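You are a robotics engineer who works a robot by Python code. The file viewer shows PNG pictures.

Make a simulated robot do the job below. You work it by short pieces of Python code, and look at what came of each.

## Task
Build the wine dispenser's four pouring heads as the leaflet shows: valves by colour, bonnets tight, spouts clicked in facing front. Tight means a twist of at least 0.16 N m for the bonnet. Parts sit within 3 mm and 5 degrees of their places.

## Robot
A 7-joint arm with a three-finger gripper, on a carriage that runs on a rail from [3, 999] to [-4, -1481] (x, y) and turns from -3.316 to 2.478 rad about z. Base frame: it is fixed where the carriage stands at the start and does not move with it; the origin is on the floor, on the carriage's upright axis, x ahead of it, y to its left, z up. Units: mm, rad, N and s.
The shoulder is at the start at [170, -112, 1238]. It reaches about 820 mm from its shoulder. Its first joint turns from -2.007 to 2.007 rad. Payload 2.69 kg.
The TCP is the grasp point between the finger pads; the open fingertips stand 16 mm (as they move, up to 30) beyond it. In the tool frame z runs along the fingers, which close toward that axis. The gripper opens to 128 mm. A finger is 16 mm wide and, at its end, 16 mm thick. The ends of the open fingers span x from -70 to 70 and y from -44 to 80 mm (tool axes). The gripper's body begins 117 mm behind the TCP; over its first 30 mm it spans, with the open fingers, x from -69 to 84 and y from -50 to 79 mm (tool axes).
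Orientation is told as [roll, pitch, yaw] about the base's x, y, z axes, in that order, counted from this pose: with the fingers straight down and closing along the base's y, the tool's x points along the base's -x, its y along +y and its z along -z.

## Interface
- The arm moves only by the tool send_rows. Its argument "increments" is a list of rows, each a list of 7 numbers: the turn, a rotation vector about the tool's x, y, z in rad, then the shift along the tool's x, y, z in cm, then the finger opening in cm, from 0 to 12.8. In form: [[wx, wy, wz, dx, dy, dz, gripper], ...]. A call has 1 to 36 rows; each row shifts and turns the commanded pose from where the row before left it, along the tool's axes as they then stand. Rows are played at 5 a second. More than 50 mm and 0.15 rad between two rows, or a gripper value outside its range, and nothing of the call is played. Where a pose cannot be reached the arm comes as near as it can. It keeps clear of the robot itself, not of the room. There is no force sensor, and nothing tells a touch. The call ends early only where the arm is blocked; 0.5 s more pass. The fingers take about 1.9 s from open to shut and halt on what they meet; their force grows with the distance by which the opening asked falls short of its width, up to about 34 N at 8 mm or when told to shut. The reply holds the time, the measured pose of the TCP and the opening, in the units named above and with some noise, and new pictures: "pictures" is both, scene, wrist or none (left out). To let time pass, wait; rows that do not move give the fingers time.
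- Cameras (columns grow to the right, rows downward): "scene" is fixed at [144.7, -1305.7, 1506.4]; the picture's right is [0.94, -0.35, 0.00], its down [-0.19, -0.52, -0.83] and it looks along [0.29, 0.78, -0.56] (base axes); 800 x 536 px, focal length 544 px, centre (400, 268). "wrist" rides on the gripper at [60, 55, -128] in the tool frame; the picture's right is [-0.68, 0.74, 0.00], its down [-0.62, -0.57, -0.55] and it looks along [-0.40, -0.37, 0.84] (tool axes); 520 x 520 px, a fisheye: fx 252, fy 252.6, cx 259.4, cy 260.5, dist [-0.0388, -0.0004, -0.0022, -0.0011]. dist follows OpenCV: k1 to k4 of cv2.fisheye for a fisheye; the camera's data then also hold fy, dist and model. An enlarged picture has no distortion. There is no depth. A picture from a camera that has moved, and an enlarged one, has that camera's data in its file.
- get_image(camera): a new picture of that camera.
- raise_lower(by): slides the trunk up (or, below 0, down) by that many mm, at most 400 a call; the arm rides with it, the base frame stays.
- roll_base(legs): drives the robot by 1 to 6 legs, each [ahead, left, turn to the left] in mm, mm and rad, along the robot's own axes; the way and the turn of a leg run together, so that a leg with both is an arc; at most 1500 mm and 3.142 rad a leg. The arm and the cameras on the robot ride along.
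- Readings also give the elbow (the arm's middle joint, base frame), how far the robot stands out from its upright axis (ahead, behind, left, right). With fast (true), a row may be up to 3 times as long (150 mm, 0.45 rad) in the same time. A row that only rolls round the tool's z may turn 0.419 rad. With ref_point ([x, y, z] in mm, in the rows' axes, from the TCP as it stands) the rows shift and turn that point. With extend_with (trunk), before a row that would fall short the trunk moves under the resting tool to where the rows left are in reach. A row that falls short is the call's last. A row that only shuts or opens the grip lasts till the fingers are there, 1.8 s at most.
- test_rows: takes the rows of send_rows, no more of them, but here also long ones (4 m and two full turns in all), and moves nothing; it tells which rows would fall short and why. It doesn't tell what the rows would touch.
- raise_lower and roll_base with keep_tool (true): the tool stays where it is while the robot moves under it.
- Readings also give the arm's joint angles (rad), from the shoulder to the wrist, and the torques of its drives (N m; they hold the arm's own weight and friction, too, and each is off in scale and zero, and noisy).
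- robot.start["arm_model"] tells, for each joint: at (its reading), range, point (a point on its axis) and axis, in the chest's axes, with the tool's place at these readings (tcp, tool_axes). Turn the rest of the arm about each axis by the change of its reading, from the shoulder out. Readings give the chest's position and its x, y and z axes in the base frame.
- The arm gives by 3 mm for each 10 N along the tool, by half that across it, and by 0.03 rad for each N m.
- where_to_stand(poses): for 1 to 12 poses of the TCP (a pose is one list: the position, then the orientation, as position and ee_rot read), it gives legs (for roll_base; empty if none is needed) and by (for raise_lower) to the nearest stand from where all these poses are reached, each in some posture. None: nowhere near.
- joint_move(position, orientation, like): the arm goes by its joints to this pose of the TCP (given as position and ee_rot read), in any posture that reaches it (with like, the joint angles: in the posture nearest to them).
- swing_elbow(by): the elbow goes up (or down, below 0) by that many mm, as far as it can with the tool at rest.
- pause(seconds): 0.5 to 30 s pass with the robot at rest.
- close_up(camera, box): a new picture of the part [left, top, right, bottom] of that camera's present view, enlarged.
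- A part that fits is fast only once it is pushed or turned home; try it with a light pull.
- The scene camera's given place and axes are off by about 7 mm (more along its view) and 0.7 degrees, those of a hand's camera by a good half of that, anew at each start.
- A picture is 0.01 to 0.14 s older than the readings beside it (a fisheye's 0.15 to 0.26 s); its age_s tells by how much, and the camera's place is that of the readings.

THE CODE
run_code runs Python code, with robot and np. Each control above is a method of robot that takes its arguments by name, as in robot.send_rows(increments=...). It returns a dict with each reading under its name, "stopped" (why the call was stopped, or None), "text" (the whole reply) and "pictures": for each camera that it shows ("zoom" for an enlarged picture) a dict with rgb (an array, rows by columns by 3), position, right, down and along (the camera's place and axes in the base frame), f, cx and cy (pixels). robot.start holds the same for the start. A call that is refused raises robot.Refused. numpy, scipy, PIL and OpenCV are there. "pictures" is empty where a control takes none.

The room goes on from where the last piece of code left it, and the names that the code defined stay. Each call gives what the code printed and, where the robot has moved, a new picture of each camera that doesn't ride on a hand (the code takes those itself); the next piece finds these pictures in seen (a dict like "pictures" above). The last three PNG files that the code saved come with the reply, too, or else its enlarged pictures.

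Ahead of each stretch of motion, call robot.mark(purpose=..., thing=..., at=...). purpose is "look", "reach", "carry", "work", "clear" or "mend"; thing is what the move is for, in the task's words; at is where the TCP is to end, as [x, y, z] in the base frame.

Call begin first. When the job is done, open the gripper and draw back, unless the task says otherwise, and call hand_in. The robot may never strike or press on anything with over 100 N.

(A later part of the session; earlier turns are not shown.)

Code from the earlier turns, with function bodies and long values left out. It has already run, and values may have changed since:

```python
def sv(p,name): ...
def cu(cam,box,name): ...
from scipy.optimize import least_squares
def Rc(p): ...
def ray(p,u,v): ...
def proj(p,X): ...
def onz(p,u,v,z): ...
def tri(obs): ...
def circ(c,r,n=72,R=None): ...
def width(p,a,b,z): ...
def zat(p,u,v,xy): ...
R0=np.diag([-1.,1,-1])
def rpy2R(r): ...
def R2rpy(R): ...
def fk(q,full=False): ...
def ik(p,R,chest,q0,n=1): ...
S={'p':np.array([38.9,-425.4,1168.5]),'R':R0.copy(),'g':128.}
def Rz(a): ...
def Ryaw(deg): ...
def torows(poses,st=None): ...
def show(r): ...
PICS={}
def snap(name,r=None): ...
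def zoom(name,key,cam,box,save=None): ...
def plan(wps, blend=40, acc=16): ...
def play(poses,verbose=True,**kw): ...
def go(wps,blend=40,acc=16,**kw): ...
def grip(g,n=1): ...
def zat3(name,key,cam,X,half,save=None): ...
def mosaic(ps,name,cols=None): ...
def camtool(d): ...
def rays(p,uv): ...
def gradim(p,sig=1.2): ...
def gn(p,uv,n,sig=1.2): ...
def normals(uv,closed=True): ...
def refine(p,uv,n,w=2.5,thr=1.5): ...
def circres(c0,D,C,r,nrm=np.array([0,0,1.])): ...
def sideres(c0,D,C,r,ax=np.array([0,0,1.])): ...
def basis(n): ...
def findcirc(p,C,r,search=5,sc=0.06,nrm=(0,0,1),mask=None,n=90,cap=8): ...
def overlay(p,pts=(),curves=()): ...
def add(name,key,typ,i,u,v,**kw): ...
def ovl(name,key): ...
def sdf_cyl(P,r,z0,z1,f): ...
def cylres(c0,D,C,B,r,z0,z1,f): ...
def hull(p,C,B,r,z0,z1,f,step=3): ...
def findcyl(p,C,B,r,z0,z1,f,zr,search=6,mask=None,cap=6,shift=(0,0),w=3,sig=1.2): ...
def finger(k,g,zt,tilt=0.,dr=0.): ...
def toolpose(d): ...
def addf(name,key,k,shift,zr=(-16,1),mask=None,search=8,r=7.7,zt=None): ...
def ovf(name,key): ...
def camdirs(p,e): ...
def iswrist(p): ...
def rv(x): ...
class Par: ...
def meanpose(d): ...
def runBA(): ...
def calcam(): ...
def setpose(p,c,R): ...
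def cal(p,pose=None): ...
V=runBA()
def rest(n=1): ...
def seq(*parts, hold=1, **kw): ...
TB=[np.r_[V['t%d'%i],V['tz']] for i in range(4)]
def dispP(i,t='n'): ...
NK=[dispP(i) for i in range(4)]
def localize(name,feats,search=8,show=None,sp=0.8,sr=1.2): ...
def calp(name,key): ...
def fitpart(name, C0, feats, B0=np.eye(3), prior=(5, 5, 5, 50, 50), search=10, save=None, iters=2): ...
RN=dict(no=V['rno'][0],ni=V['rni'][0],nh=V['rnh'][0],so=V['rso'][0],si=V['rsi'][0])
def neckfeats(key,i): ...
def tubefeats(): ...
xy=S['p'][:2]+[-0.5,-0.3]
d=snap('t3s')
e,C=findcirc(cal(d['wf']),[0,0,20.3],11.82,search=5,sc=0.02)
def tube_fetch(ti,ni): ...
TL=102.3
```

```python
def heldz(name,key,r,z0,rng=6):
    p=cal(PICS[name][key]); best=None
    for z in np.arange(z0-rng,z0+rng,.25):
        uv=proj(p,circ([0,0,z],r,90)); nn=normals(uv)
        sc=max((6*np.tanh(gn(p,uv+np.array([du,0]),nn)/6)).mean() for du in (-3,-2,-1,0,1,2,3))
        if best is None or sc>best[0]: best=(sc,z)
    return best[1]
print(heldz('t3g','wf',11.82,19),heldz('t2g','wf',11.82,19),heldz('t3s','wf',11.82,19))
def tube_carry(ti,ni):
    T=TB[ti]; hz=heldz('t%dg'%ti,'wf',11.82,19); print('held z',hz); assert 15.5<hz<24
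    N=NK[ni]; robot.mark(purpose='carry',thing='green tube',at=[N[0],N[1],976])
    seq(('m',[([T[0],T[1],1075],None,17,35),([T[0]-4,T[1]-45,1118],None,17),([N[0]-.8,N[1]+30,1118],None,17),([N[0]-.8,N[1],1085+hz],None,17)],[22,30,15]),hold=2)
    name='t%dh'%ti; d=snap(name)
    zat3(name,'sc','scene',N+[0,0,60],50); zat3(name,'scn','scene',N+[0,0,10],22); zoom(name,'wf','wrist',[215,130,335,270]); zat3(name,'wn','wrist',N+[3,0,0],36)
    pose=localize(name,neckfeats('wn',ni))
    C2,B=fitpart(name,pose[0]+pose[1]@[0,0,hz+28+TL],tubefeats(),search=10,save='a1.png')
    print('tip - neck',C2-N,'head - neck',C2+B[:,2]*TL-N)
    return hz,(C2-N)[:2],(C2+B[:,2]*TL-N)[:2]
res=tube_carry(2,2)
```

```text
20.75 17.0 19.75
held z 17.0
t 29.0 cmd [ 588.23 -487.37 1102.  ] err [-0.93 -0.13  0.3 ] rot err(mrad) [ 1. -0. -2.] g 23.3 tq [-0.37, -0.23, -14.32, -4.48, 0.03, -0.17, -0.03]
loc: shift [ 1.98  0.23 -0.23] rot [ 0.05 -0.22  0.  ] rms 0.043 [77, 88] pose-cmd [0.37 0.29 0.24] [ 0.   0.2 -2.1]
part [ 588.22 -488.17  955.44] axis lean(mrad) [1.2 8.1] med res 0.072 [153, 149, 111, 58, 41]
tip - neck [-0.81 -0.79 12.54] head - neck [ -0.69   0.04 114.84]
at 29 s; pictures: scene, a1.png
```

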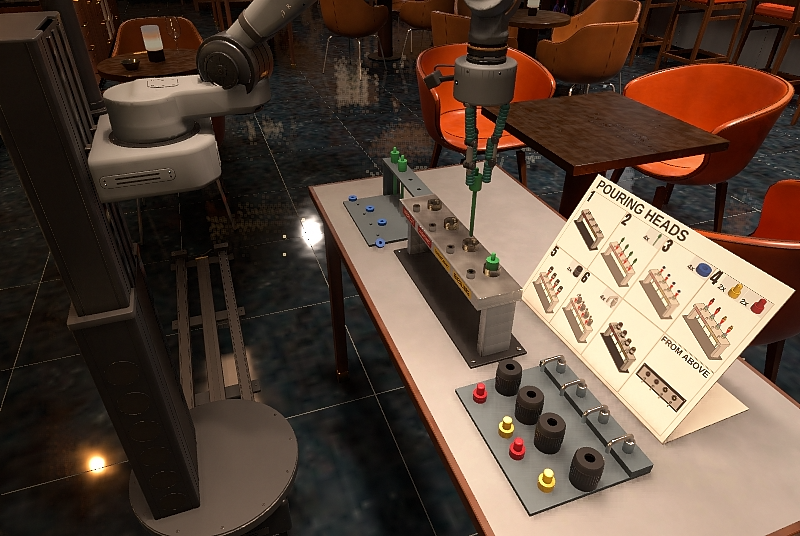

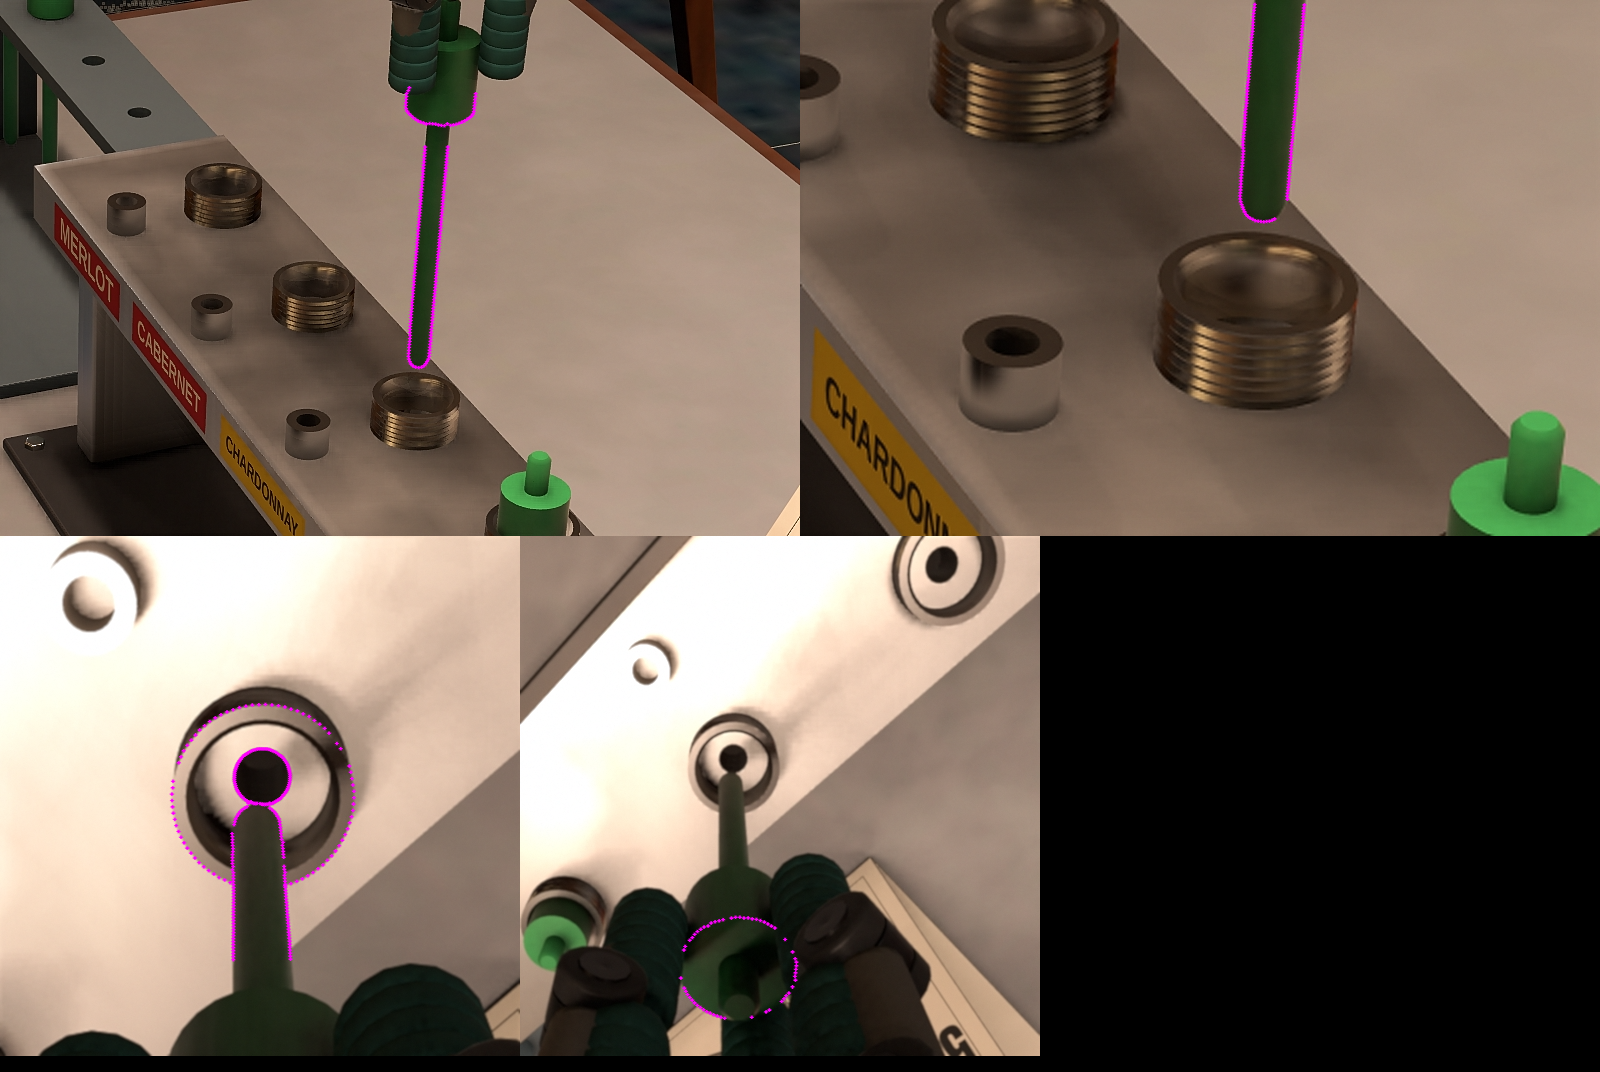

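```python
def tube_insert(ni,res):
    hz,tip,head=res; assert np.linalg.norm(tip)<3
    a=S['p'][:2]-tip; b=S['p'][:2]-head; z=S['p'][2]
    r=seq(('m',[([*a,z-14],None,17,15),([*a,z-38],None,17,12),([*b,990],None,17,28),([*b,956.9+hz-1.8],None,17,10)],4),hold=1)
    name='n%ds'%ni; snap(name); zoom(name,'wf','wrist',[205,185,315,295]); h2=heldz(name,'wf',11.82,19); print('held z now',h2,'top z',meanpose(PICS[name])[0][2]-h2)
    assert abs(h2-hz)<2.5
def tube_pick(ti):
    T=TB[ti]; p=S['p'].copy()
    robot.mark(purpose='clear',thing='green tube',at=[p[0],p[1],1012])
    seq(('g',38),hold=0,verbose=False)
    robot.mark(purpose='reach',thing='green tube',at=[T[0],T[1],946])
    seq(('m',[([p[0],p[1],1022],None,38),([T[0],T[1],1012],None,38),([T[0]-.2,T[1]+.2,946],None,38,28)],[18,30]),('w',1),('g',17))
    d=snap('t%dg'%ti); zoom('t%dg'%ti,'wf','wrist',[205,185,315,295]); assert abs(d['g']-23.8)<1.5
tube_insert(2,res); tube_pick(1); res=tube_carry(1,1)
```

```text
t 31.3 cmd [ 588.92 -487.41  972.1 ] err [-1.02  0.71  3.8 ] rot err(mrad) [ 0.  0. -4.] g 23.3 tq [-0.15, -0.07, -13.06, -2.95, 0.12, -0.34, -0.07]
held z now 17.25 top z 958.1498759533625
t 41.0 cmd [615.   -31.09 946.  ] err [-0.1   1.49  1.4 ] rot err(mrad) [-2.  0. -4.] g 23.2 tq [0.1, -0.52, -15.62, -3.92, 0.1, -0.12, -0.08]
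held z 16.75
t 45.2 cmd [ 588.41 -397.21 1101.75] err [1.19 0.01 0.45] rot err(mrad) [ 0.  0. -4.] g 23.2 tq [-0.26, -0.54, -13.42, -4.52, 0.03, -0.09, -0.05]
loc: shift [ 1.03  0.71 -0.11] rot [ 0.24 -0.09 -0.  ] rms 0.052 [79, 90] pose-cmd [2.42 0.63 0.54] [ 0.3  0.2 -3.6]
part [ 590.63 -398.08  954.35] axis lean(mrad) [0.1 4.7] med res 0.064 [146, 149, 114, 59, 39]
tip - neck [ 1.43 -0.87 11.45] head - neck [  1.44  -0.4  113.75]
at 47 s; pictures: scene, a1.png
```

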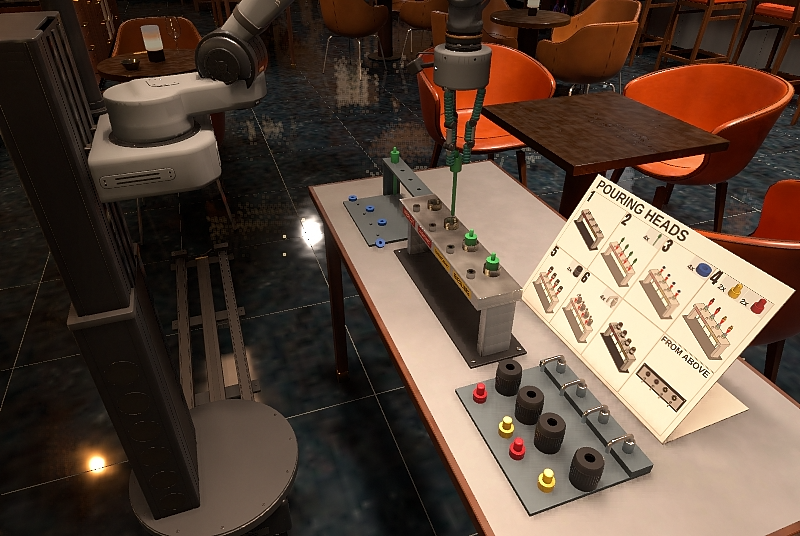

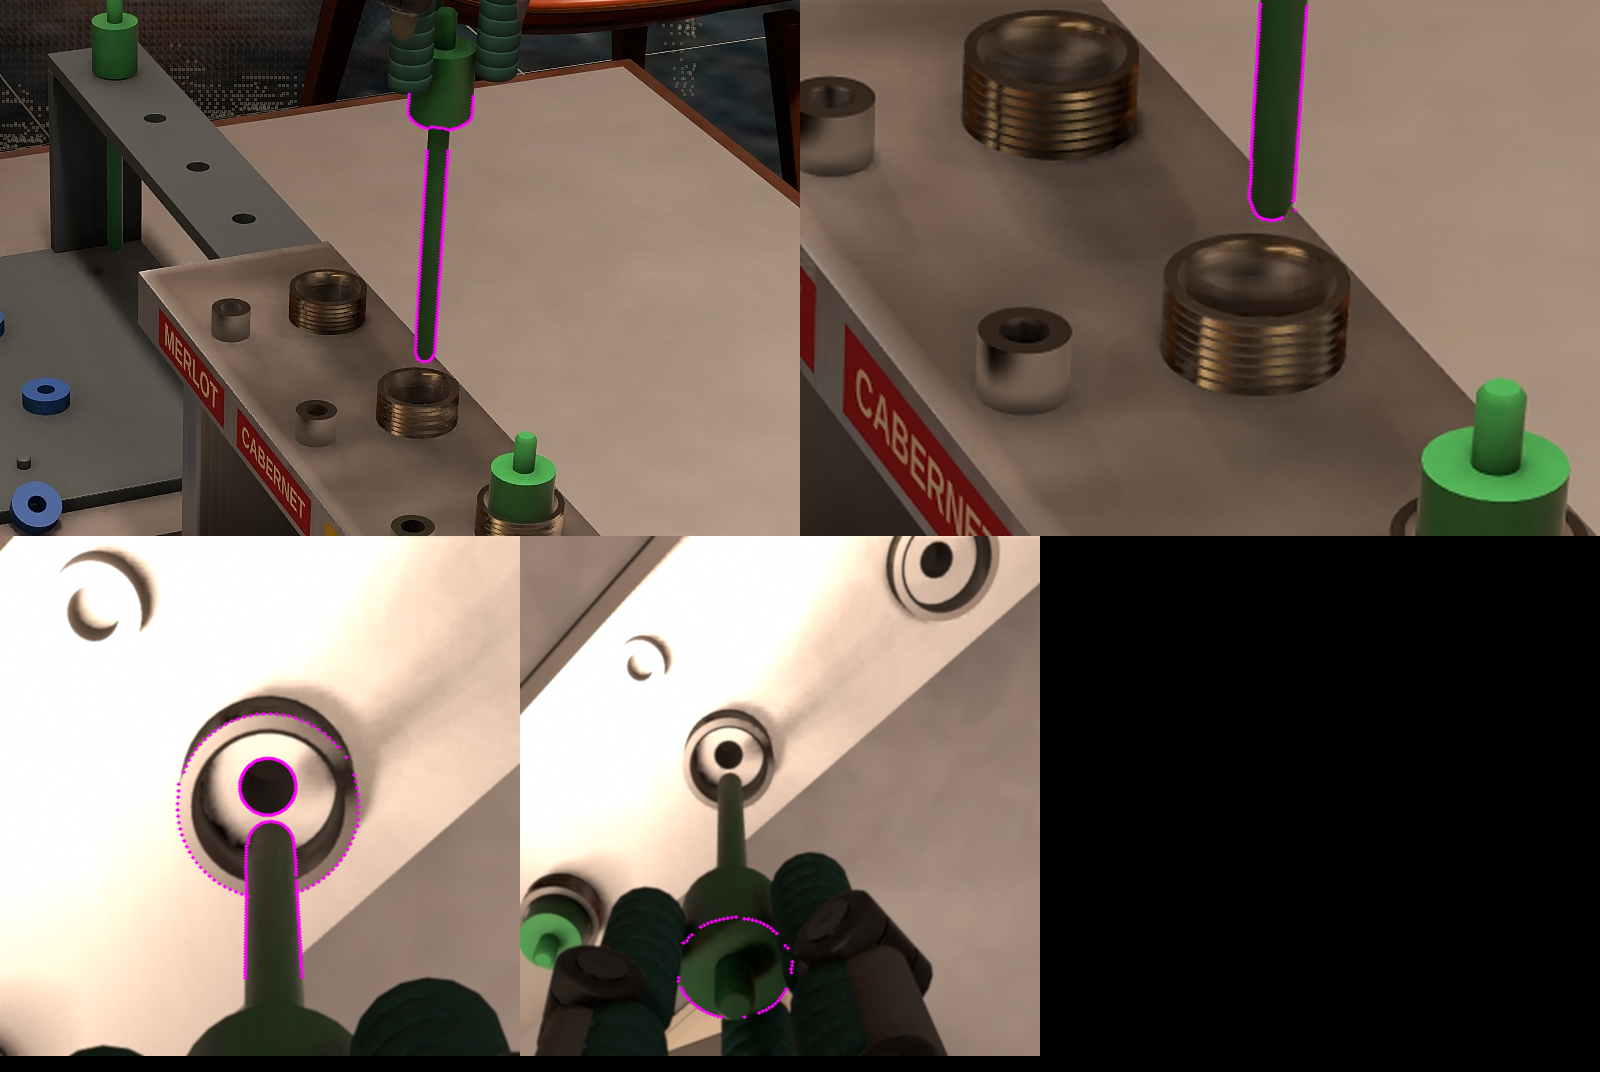

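```python
def tube_insert(ni,res):
    hz,tip,head=res; assert np.linalg.norm(tip)<3
    a=S['p'][:2]-tip; b=S['p'][:2]-head; z=S['p'][2]
    r=seq(('m',[([*a,z-14],None,17,15),([*a,z-38],None,17,12),([*b,990],None,17,28),([*b,956.9+hz-0.8],None,17,10)],4),hold=1)
    name='n%ds'%ni; snap(name); zoom(name,'wf','wrist',[205,185,315,295]); h2=heldz(name,'wf',11.82,19); print('held z now',h2,'top z',meanpose(PICS[name])[0][2]-h2)
    assert abs(h2-hz)<2.5
tube_insert(1,res); tube_pick(0)
for k,X in (('s0',np.r_[V['s0'],794.5]),('s1',np.r_[V['s1'],794.5])): zat3('t0g',k,'wrist',X,30)
res=tube_carry(0,0)
```

```text
t 50.9 cmd [ 586.97 -396.81  972.85] err [1.53 0.21 3.85] rot err(mrad) [-1. -2. -3.] g 22.4 tq [0.01, -0.39, -11.36, -2.51, 0.18, -0.15, -0.05]
held z now 18.0 top z 958.1186043207506
t 56.6 cmd [615.15  29.13 946.  ] err [ 1.25  0.87 -0.3 ] rot err(mrad) [-1. -1. -3.] g 23.0 tq [0.16, -0.48, -16.31, -4.36, 0.1, -0.15, -0.08]
held z 18.0
t 60.2 cmd [ 588.59 -307.05 1103.  ] err [-0.59  0.75 -0.4 ] rot err(mrad) [-3. -1. -3.] g 23.0 tq [0.79, -0.28, -12.07, -4.32, 0.07, -0.18, -0.14]
loc: shift [ 0.44 -0.38 -1.07] rot [-0.05 -0.06 -0.  ] rms 0.053 [74, 75] pose-cmd [-0.79  1.37 -1.4 ] [-2.5 -1.5 -2.6]
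part [ 586.43 -307.76  954.04] axis lean(mrad) [ 9.7 17.9] med res 0.063 [140, 149, 109, 57, 35]
tip - neck [-2.95 -0.72 11.14] head - neck [ -1.96   1.12 113.42]
at 60 s; pictures: scene, a1.png
```

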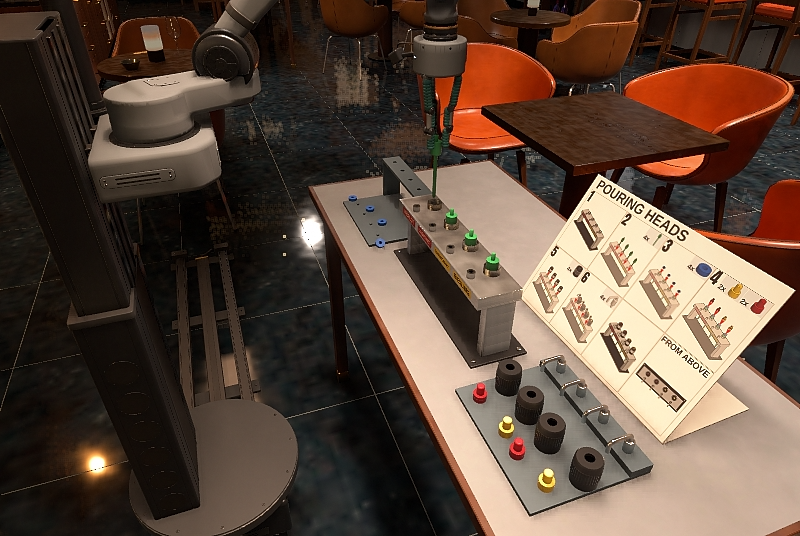

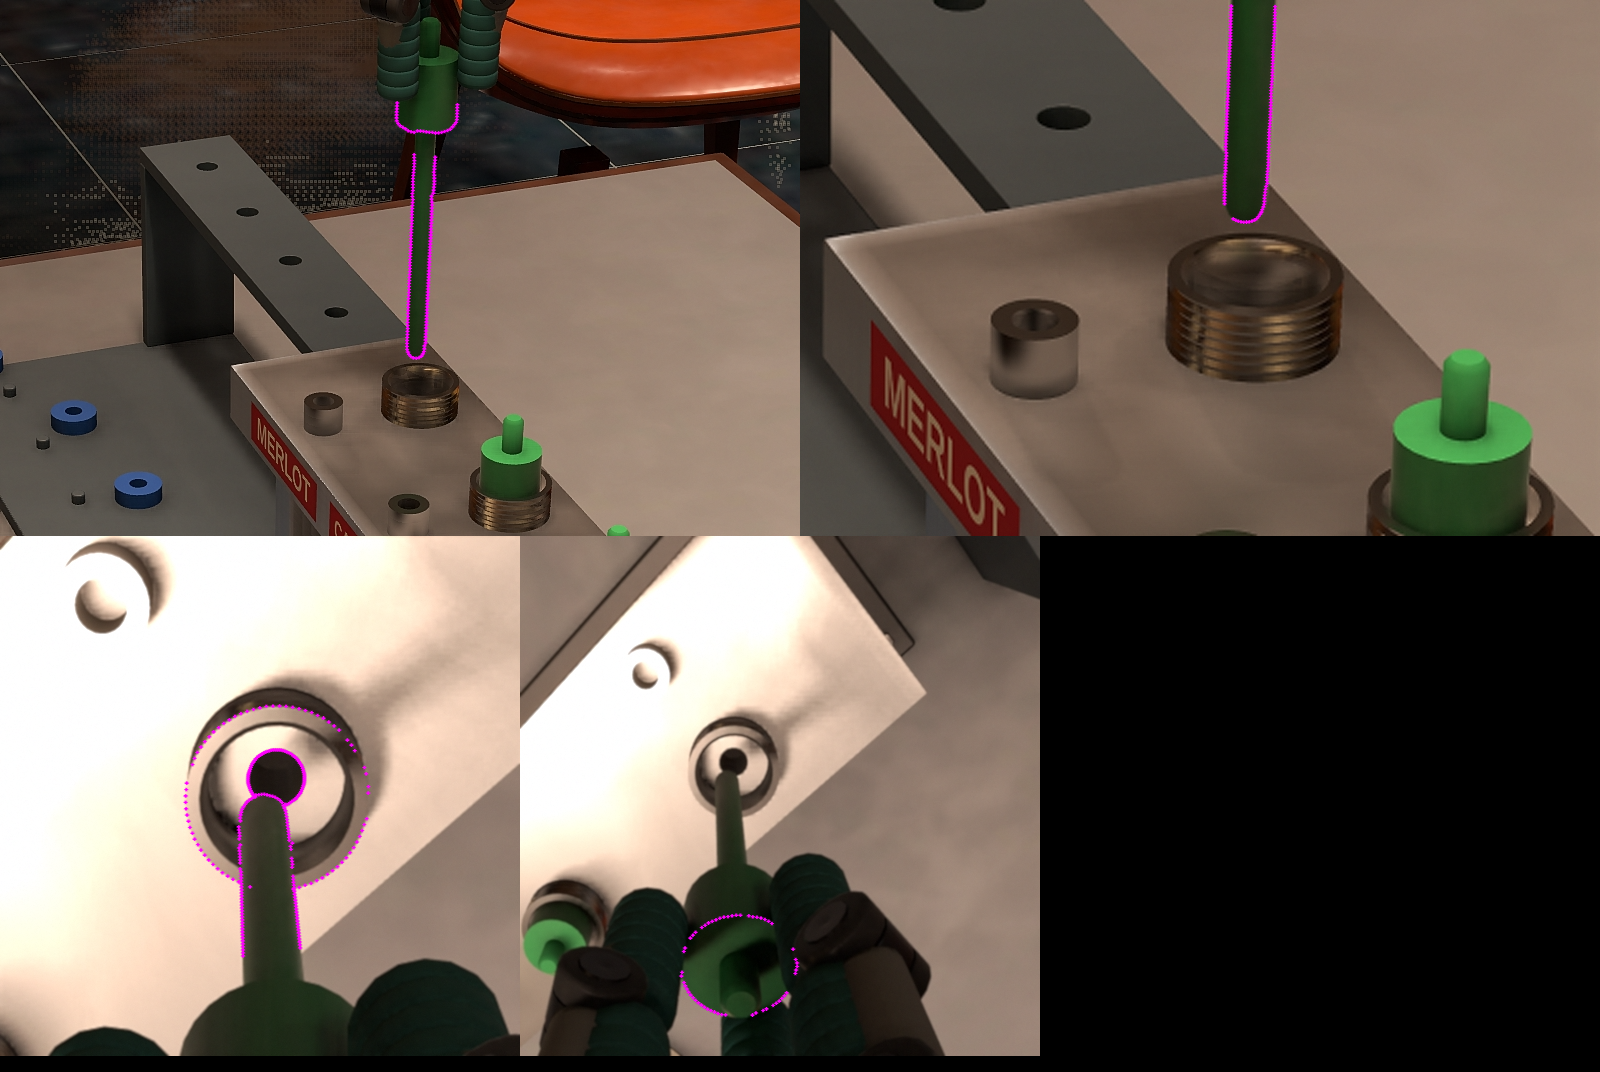

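```python
hz,tip,head=res; lean=(head-tip)/TL
dR=rv([lean[1],-lean[0],0]); Rn=dR@S['R']
arm=np.r_[lean*(TL+28+hz),TL+28+hz]
a=S['p'][:2]-tip-arm[:2]; z=S['p'][2]; print(a)
r=seq(('m',[([*a,z-14],Rn,17,12),([*a,z-38],None,17,12),([*a,990],None,17,28),([*a,958+hz-1.2],None,17,10)],4),hold=1)
name='n0s'; snap(name); zoom(name,'wf','wrist',[205,185,315,295]); h2=heldz(name,'wf',11.82,19); print('held z now',h2,'top z',meanpose(PICS[name])[0][2]-h2)
zat3(name,'sc','scene',NK[1],45,'a1.png')
zoom(name,'s3','wrist',[235,30,335,130],'a2.png'); sv(PICS[name]['wrist'],'a3.png')
```

```text
[ 590.09 -308.99]
t 62.3 cmd [ 590.09 -308.99  974.8 ] err [-0.09  1.19  1.1 ] rot err(mrad) [ 4. -4. -4.] g 23.0 tq [0.94, -0.23, -12.58, -3.64, 0.06, -0.74, -0.13]
held z now 18.25 top z 957.9168259798129
at 62 s; pictures: scene, a1.png, a2.png, a3.png
```

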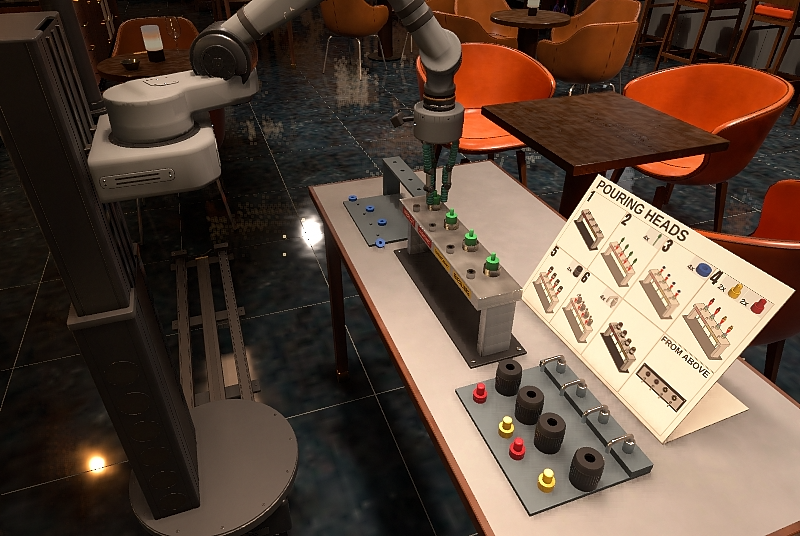

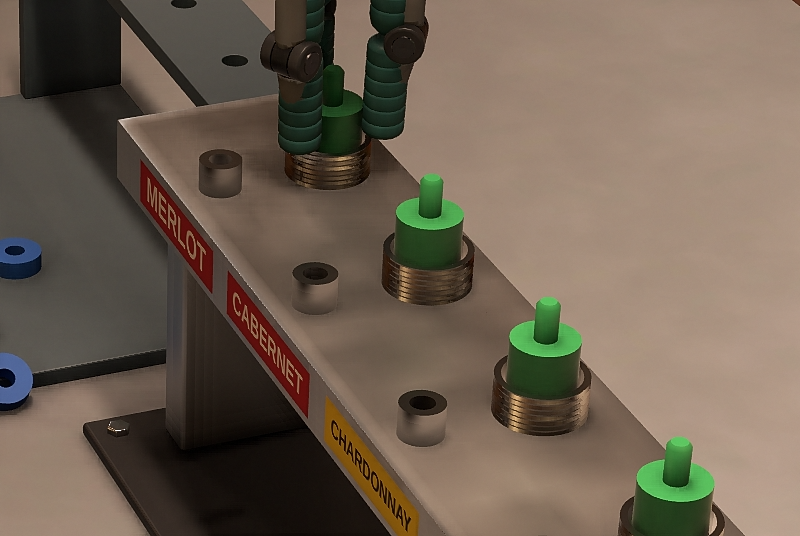

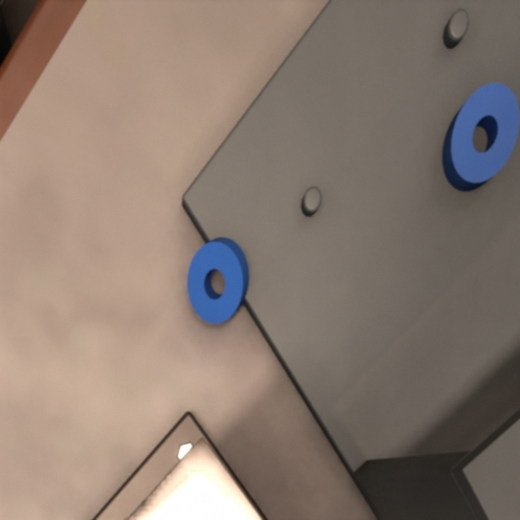

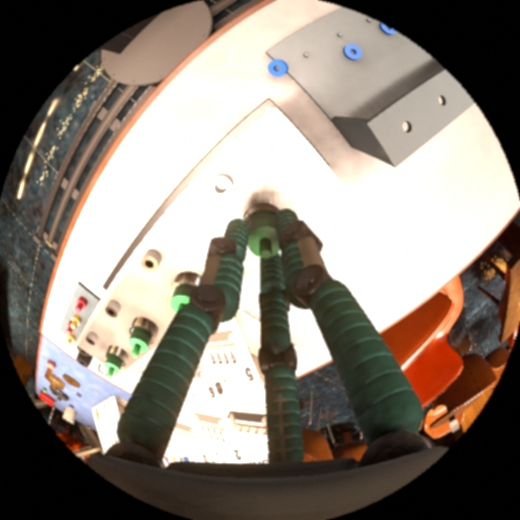

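```python
for n in ('w1','w2','w3','w4'):
    mp=meanpose(PICS[n]); PICS[n]['pose']=(mp[0]+V['p'+n],rv(V['q'+n]/1000)@mp[1])
ps=cal(PICS['sc']['s'])
SE=[np.r_[V['s%d'%i],V['sz']] for i in range(3)]
# seal height and hole
for i in range(3):
    e,_=findcyl(ps,SE[i],np.eye(3),11.83,-8,0,0.2,(-9,-7.5),search=3); D=rays(ps,e)
    s=least_squares(lambda x:cylres(ps['position'],D,SE[i],np.eye(3),11.83,-x[0],0,0.2),[8.],loss='cauchy',f_scale=0.2); print('h',s.x)
p=calp('w4','s2'); e,C=findcirc(p,SE[2],4.4,search=4,sc=0.15); D=rays(p,e)
print('hole r',least_squares(lambda x:circres(p['position'],D,np.r_[x[:2],SE[2][2]],x[2]),np.r_[SE[2][:2],4.4],loss='cauchy',f_scale=.1).x)
# tilted seal
o=[(ps,444,433),(calp('w3','s3'),248,311),(calp('w4','s3'),285,306),(calp('n0s','s3'),215,283)]
C3,e_=tri(o); print(C3,e_)
n3=np.array([0,-.5,.866])
for it in range(3):
    ob=[]
    for p,_,_ in o:
        e,_=findcirc(p,C3,11.83,search=3,nrm=n3,sc=0.05); ob.append((p,e,rays(p,e)))
    def fn(x):
        n=np.r_[x[3:],np.sqrt(1-x[3]**2-x[4]**2)]
        return np.concatenate([circres(p['position'],D,x[:3],11.83,n) for p,e,D in ob])
    s=least_squares(fn,np.r_[C3,n3[:2]],loss='soft_l1',f_scale=.2); C3=s.x[:3]; n3=np.r_[s.x[3:],np.sqrt(1-s.x[3]**2-s.x[4]**2)]
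print('tilted',C3,n3,np.degrees(np.arccos(n3[2])),np.median(np.abs(s.fun)))
print('tray corner top',tri([(ps,351,454),(calp('w3','s3'),201,186),(calp('w4','s3'),208,171)]))
print('tray bottom',zat(ps,352,470,[487,-171]))
print('base corner',tri([(ps,553,498),(calp('w3','s3'),216,499),(calp('w4','s3'),303,489)]))
pb=calp('n0s','sc'); print('beam corner',onz(pb,118,121,928.9))
mosaic([overlay(p,[e]) for p,e,_ in ob],'a1.png',2)
# fingertip height
for name in ('t3s','n0s','t3i'):
    d=PICS[name]; P_,R_=d.get('pose') or meanpose(d); p=calp(name,'sc')
    for k in (1,2):
        C,B=finger(k,d['g'],29); e,_=findcyl(p,P_+R_@C,R_@B,7.86,-60,0,2.7,(-10,1),search=8); D=rays(p,e)
        s=least_squares(lambda x:cylres(p['position'],D,P_+R_@(C+[0,0,x[0]])+x[1]*p['right'],R_@B,7.86,-60,0,2.7),[0,0.],loss='cauchy',f_scale=.2)
        print(name,k,'tip z',29+s.x[0],s.x[1])
```

```text
h [7.98]
h [7.98]
h [7.96]
hole r [533.69 -97.79   4.39]
[ 497.09 -193.36  791.76] [0.27 1.39 0.64 0.67]
tilted [ 497.14 -193.92  791.58] [-0.   -0.55  0.83] 33.644446646368166 0.10620146085022603
tray corner top (array([ 470.02, -185.1 ,  785.61]), array([0.6 , 1.37, 1.13]))
tray bottom 767.8025282485755
base corner (array([ 520.34, -226.83,  783.58]), array([0.47, 0.87, 0.74]))
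beam corner [ 529.39 -242.71  928.9 ]
t3s 1 tip z 30.72250746644246 0.6773055877124595
t3s 2 tip z 30.812964133703723 0.12264473878356415
n0s 1 tip z 29.58960550083093 0.21985708048385216
n0s 2 tip z 29.63192389350177 0.019057490801564818
t3i 1 tip z 30.215436803028393 0.5491051591485144
t3i 2 tip z 30.36564017163676 -0.006523483043285359
at 62 s; pictures: a1.png
```

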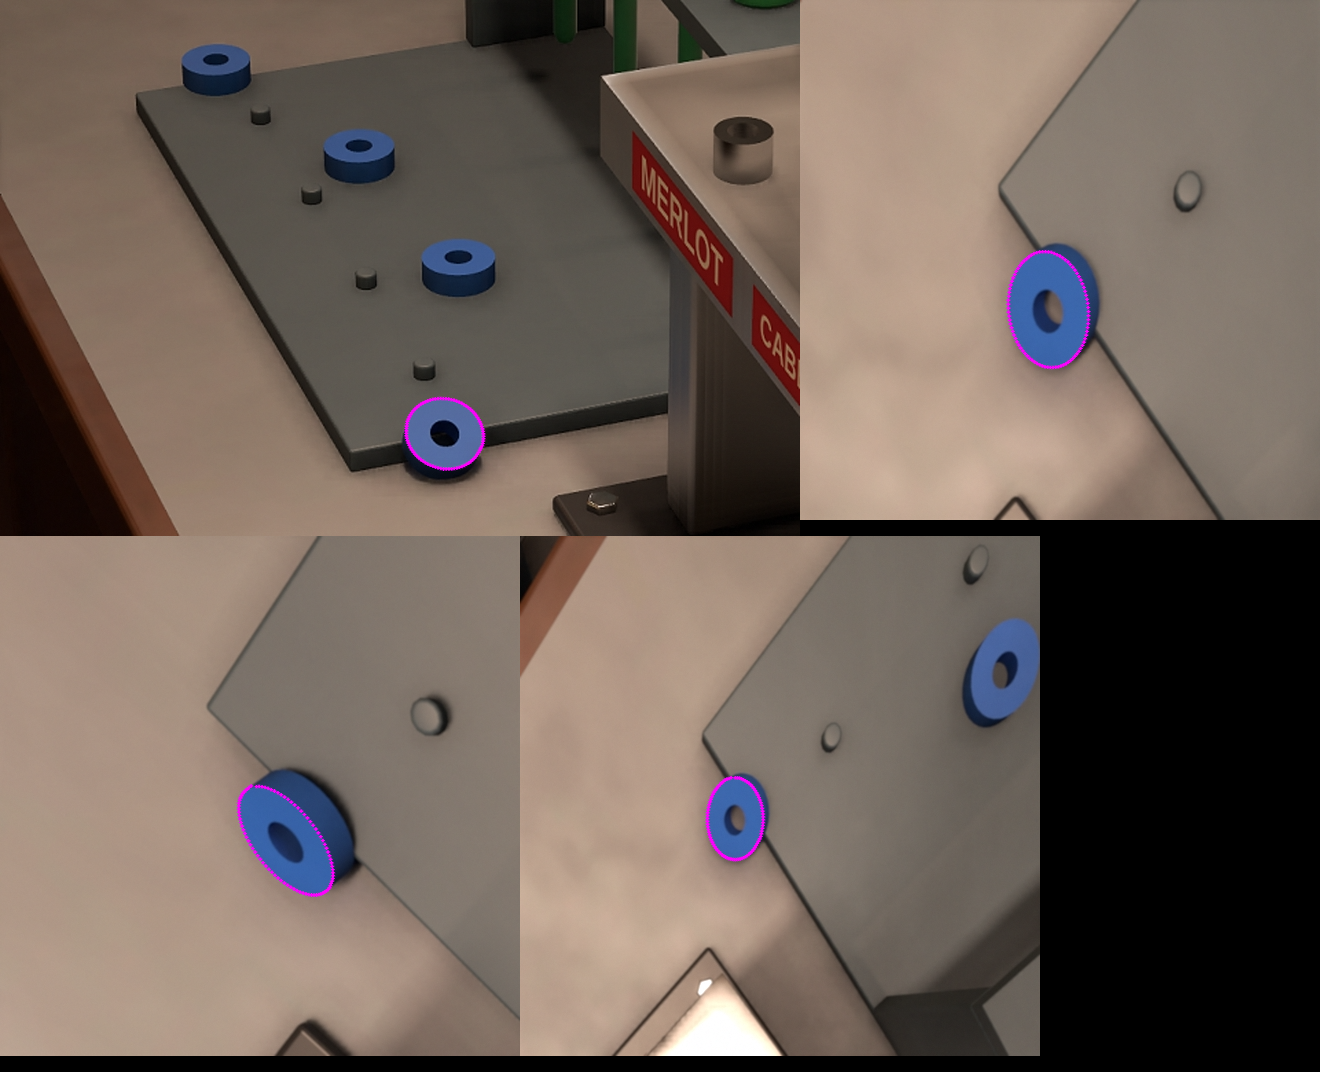

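```python
print('pegs',[onz(ps,u,v,790.5) for u,v in ((260,110),(311,190),(366,274),(424,364))])
print('tray far corner',onz(ps,137,95,786.5))
p=S['p'].copy(); X=SE[2]
robot.mark(purpose='clear',thing='green tube',at=[p[0],p[1],1012])
seq(('g',36),hold=0,verbose=False)
robot.mark(purpose='reach',thing='blue seal',at=[X[0],X[1],818])
r=seq(('m',[([p[0],p[1],1022],None,36),([X[0]+8,X[1]-50,1000],R0,36),([X[0],X[1],920],None,36),([X[0],X[1],852],None,36)],[18,60,30]),hold=2)
d=snap('s2h'); zat3('s2h','w','wrist',X,45); zat3('s2h','sc','scene',X+[0,0,10],24)
pose=localize('s2h',[('w',X,11.83),('w',X,4.39)])
for i in range(4): zat3('sc','h%d'%i,'scene',NK[i]+[0,0,12],22)
mosaic([overlay(d['w'],[e for _,e in d['locE']]),d['sc']],'a1.png')
```

```text
pegs [array([504.86,  29.44, 790.5 ]), array([504.55, -31.11, 790.5 ]), array([504.68, -90.95, 790.5 ]), array([ 504.55, -150.95,  790.5 ])]
tray far corner [470.16  62.06 786.5 ]
t 66.1 cmd [533.79 -97.49 852.  ] err [ 2.71  0.09 -0.4 ] rot err(mrad) [ 1.  2. -2.] g 36.3 tq [-0.34, -0.25, -13.9, -1.76, 0.12, -0.2, -0.04]
loc: shift [ 0.24  1.06 -0.19] rot [ 0.12 -0.04 -0.  ] rms 0.024 [90, 90] pose-cmd [ 2.06  1.25 -1.23] [ 1.7  2.2 -1.7]
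at 66 s; pictures: scene, a1.png
```

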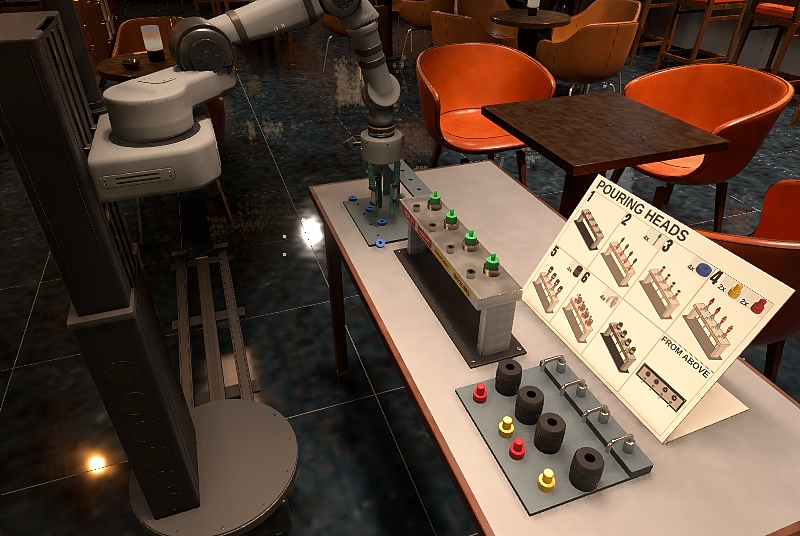

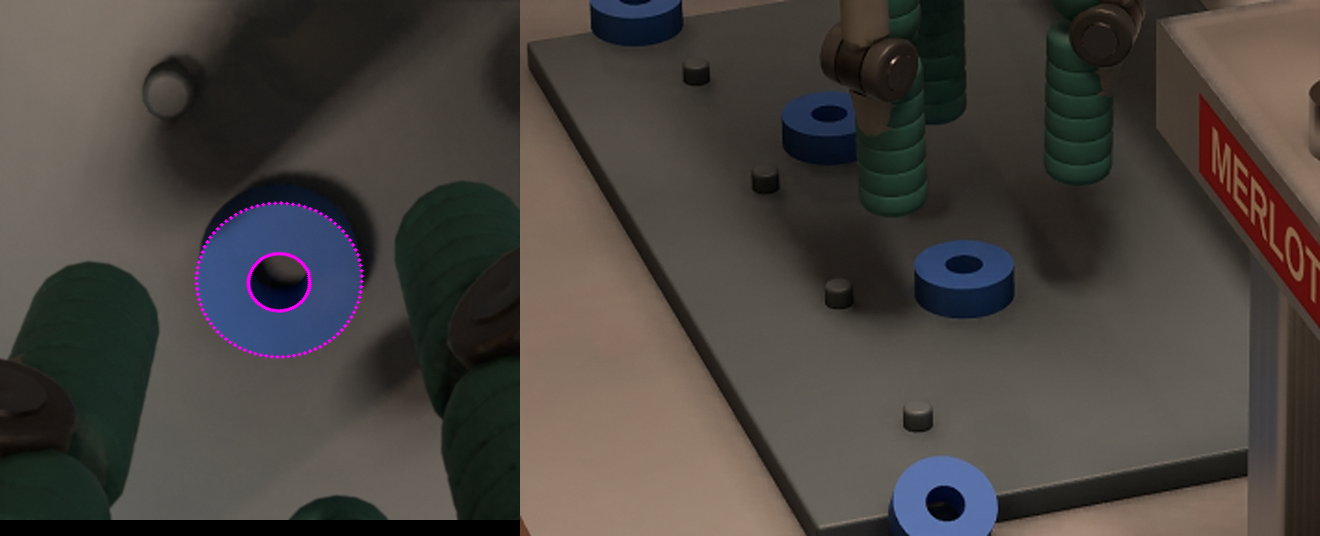

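```python
off=pose[0]-S['p']; t=np.r_[X[:2],817.7]-off
r=seq(('m',[(t+[0,0,14],None,34,18),(t,None,34,10)],5),('w',1),('g',18),hold=2)
d=snap('s2g'); zoom('s2g','wf','wrist',[215,180,305,270]); zat3('s2g','sc','scene',X+[0,0,10],24)
def heldring(name,key,z0=23,rs=(4.39,11.83)):
    p=cal(PICS[name][key]); z=heldz(name,key,rs[0],z0,7); ob=[]
    for r_ in rs:
        e,_=findcirc(p,[0,0,z],r_,search=3,sc=0.02); ob.append((r_,e,rays(p,e)))
    def fn(x):
        n=np.r_[x[3:]/1000,1]; n/=np.linalg.norm(n)
        return np.r_[np.concatenate([circres(p['position'],D,x[:3],r_,n) for r_,e,D in ob])/0.15,x[:2]/0.25,x[3:]/100]
    s=least_squares(fn,[0,0,z,0,0],loss='soft_l1',f_scale=1.,x_scale=[1,1,1,20,20]); print('held',s.x,[len(o[1]) for o in ob])
    return s.x,overlay(PICS[name][key],[o[1] for o in ob])
h,im=heldring('s2g','wf'); mosaic([im,d['sc']],'a1.png')
```

```text
t 68.4 cmd [531.74 -98.74 818.93] err [0.86 1.54 0.17] rot err(mrad) [ 1.  3. -2.] g 22.6 tq [0.03, -0.46, -13.97, -1.46, 0.08, -0.13, -0.08]
held [-0.52  0.14 23.09 -6.16  6.01] [90, 58]
at 68 s; pictures: scene, a1.png
```

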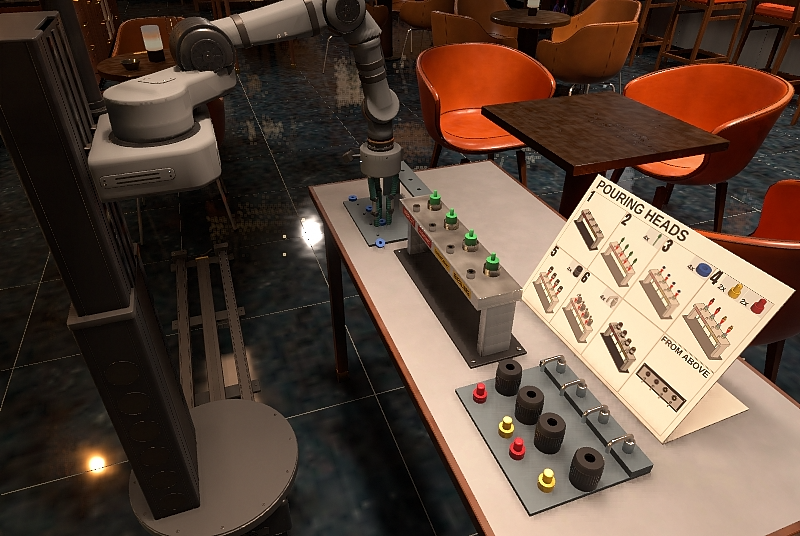

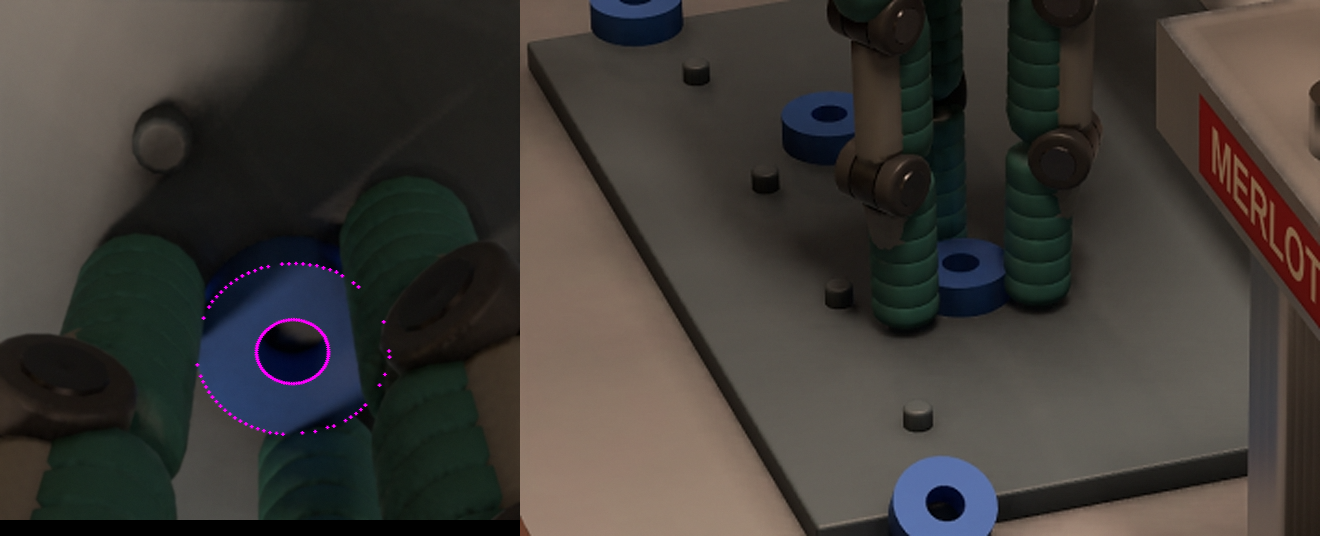

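```python
HT=958.
def hover_pics(name,ni):
    N=NK[ni]; d=snap(name)
    zat3(name,'sc','scene',N+[0,0,35],24); zoom(name,'wf','wrist',[215,180,305,270]); zat3(name,'wn','wrist',N+[-8,0,0],45)
    return d
def seal_carry(ni,name,R=None):
    p=S['p'].copy(); N=NK[ni]; robot.mark(purpose='carry',thing='blue seal',at=[N[0],N[1],989])
    wp=[([p[0],p[1],930],None,18),([p[0]*.6+N[0]*.4,min(p[1]-40,-170),1032],R,18)]
    if p[1]<-150: wp=[([p[0],p[1],960],None,18),([p[0]+20,p[1]-20,1032],R,18)]
    seq(('m',wp+[([N[0]-.5,N[1]+25,1032],None,18),([N[0]-.5,N[1],1023],None,18)],[50,50,12]),hold=2)
    return hover_pics(name,ni)
d=seal_carry(3,'s2p')
h,im=heldring('s2p','wf')
pose=localize('s2p',[('wn',NK[3],RN['no']),('wn',dispP(3,'s'),RN['si'])])
mosaic([im,overlay(d['wn'],[e for _,e in d['locE']]),d['sc'],PICS['sc']['h3']],'a1.png',2)
```

```text
t 72.5 cmd [ 588.36 -577.54 1023.  ] err [-0.96  0.34  0.4 ] rot err(mrad) [-4. -3. -1.] g 22.6 tq [-0.26, -0.01, -16.0, -4.43, 0.08, -0.18, -0.03]
held [ -0.71   0.12  23.46 -10.55   5.34] [87, 54]
loc: shift [ 0.17 -0.12 -0.13] rot [-0.12  0.06  0.64] rms 0.052 [61, 90] pose-cmd [-0.31 -0.14 -0.24] [-3.  -3.7 -0. ]
at 73 s; pictures: scene, a1.png
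```

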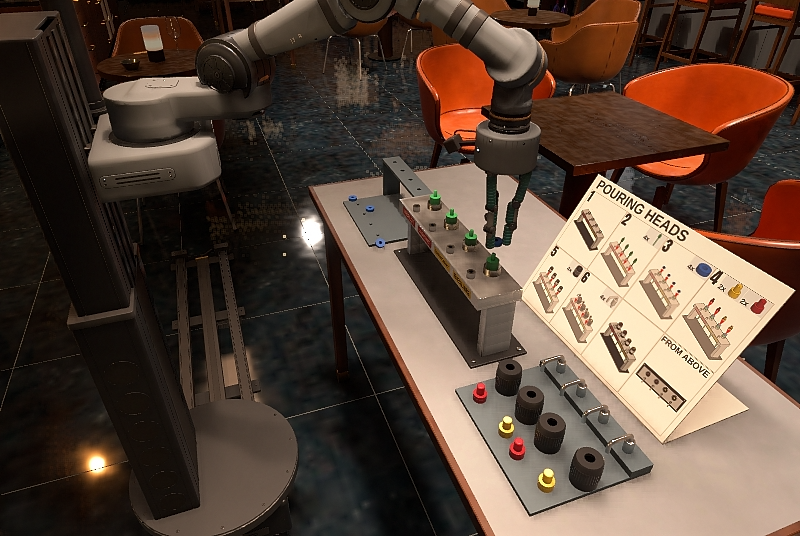

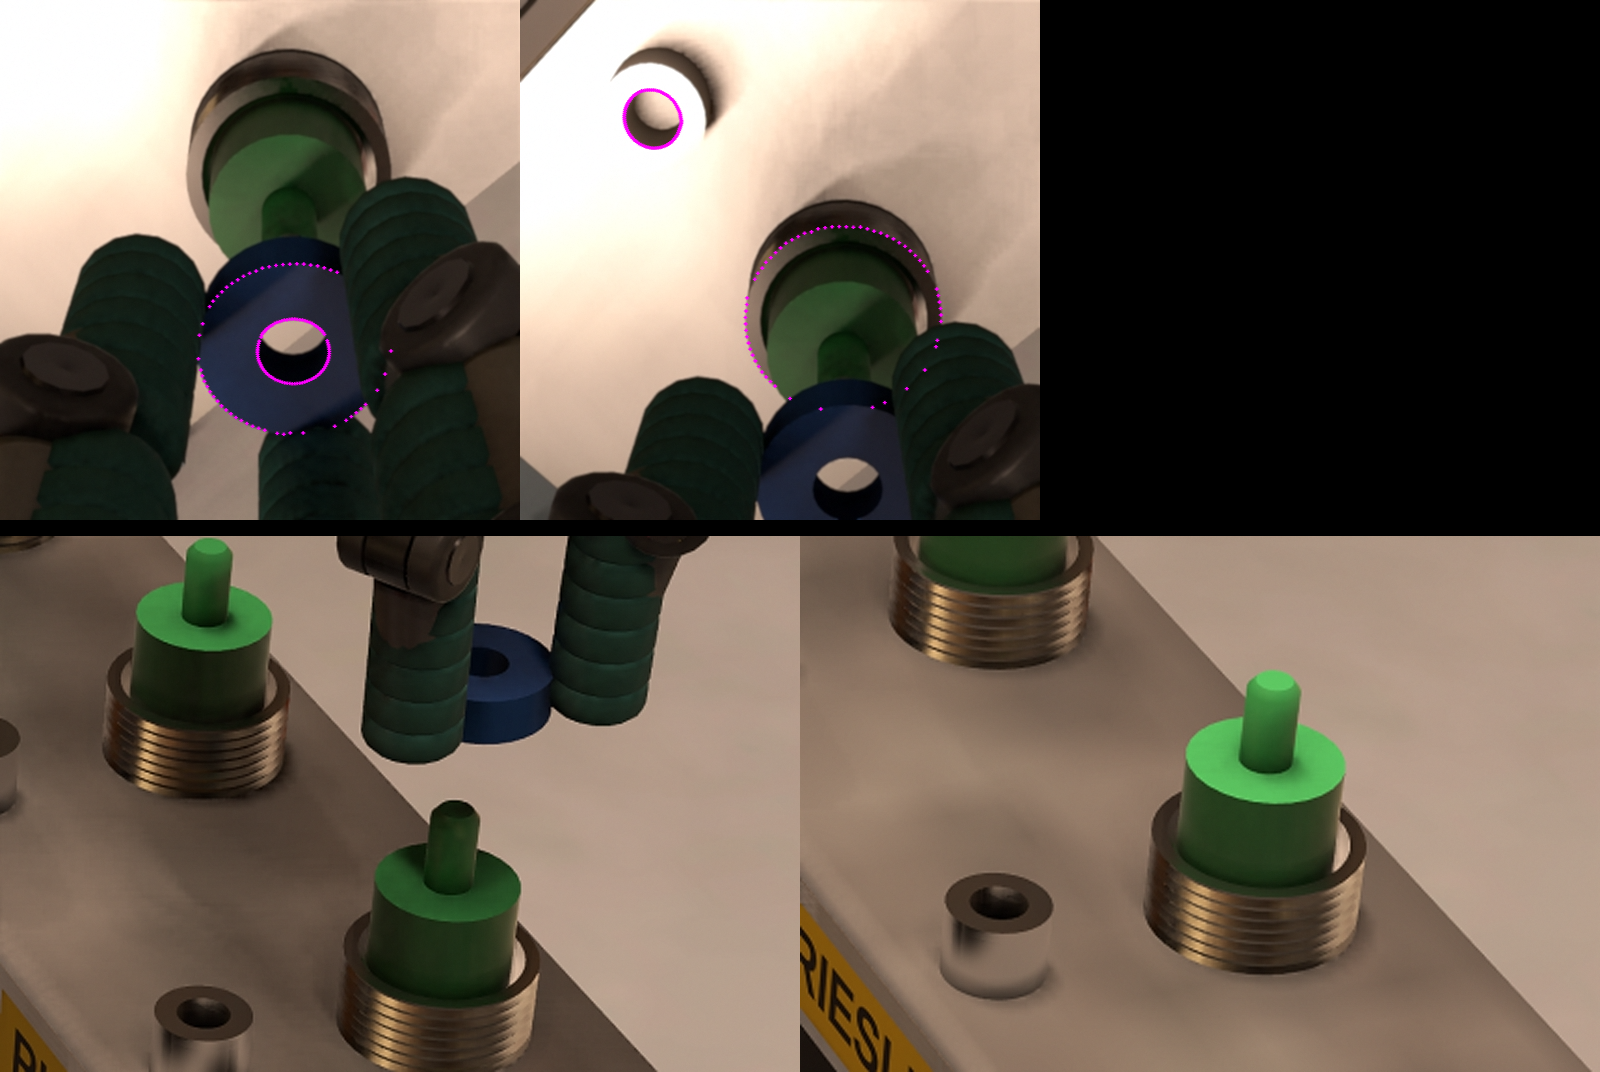

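```python
def fit_head(name,ni,save=None):
    PICS[name]['hs']=PICS['sc']['h%d'%ni]
    C,B=fitpart(name,np.r_[NK[ni][:2],HT],[('hs','circ',(11.82,0)),('wf','circ',(11.82,0))],prior=(2,2,1,1,1),search=8,save=save)
    return C
def fit_ring(name,h,save=None):
    P_,R_=PICS[name]['pose']; n=R_@np.r_[h[3:]/1000,1]; B0=basis(-n)
    C,B=fitpart(name,P_+R_@h[:3],[('wf','circ',(4.39,0)),('wf','circ',(11.83,0)),('sc','circ',(11.83,0)),('sc','circ',(4.39,0)),('sc','circ',(11.83,-8))],B0=B0,prior=(1,1,1,15,15),search=3,save=save)
    return C,B
H=fit_head('s2p',3,'a1.png'); C,B=fit_ring('s2p',h,'a2.png')
print('head-neck',H-NK[3],'ring bottom - head',C-8*B[:,2]-H,'by wrist only',pose[0]+pose[1]@(h[:3]+[0,0,8])-H)
```

```text
part [ 588.58 -577.45  956.89] axis lean(mrad) [ 3.5 -0.4] med res 0.034 [82, 52]
part [ 589.19 -577.88  998.72] axis lean(mrad) [-35.1   2.3] med res 0.093 [88, 58, 51, 63, 38]
head-neck [-0.27  0.09 13.98] ring bottom - head [ 0.88 -0.44 33.84] by wrist only [ 0.29 -0.2  34.42]
at 73 s; pictures: a1.png, a2.png
```

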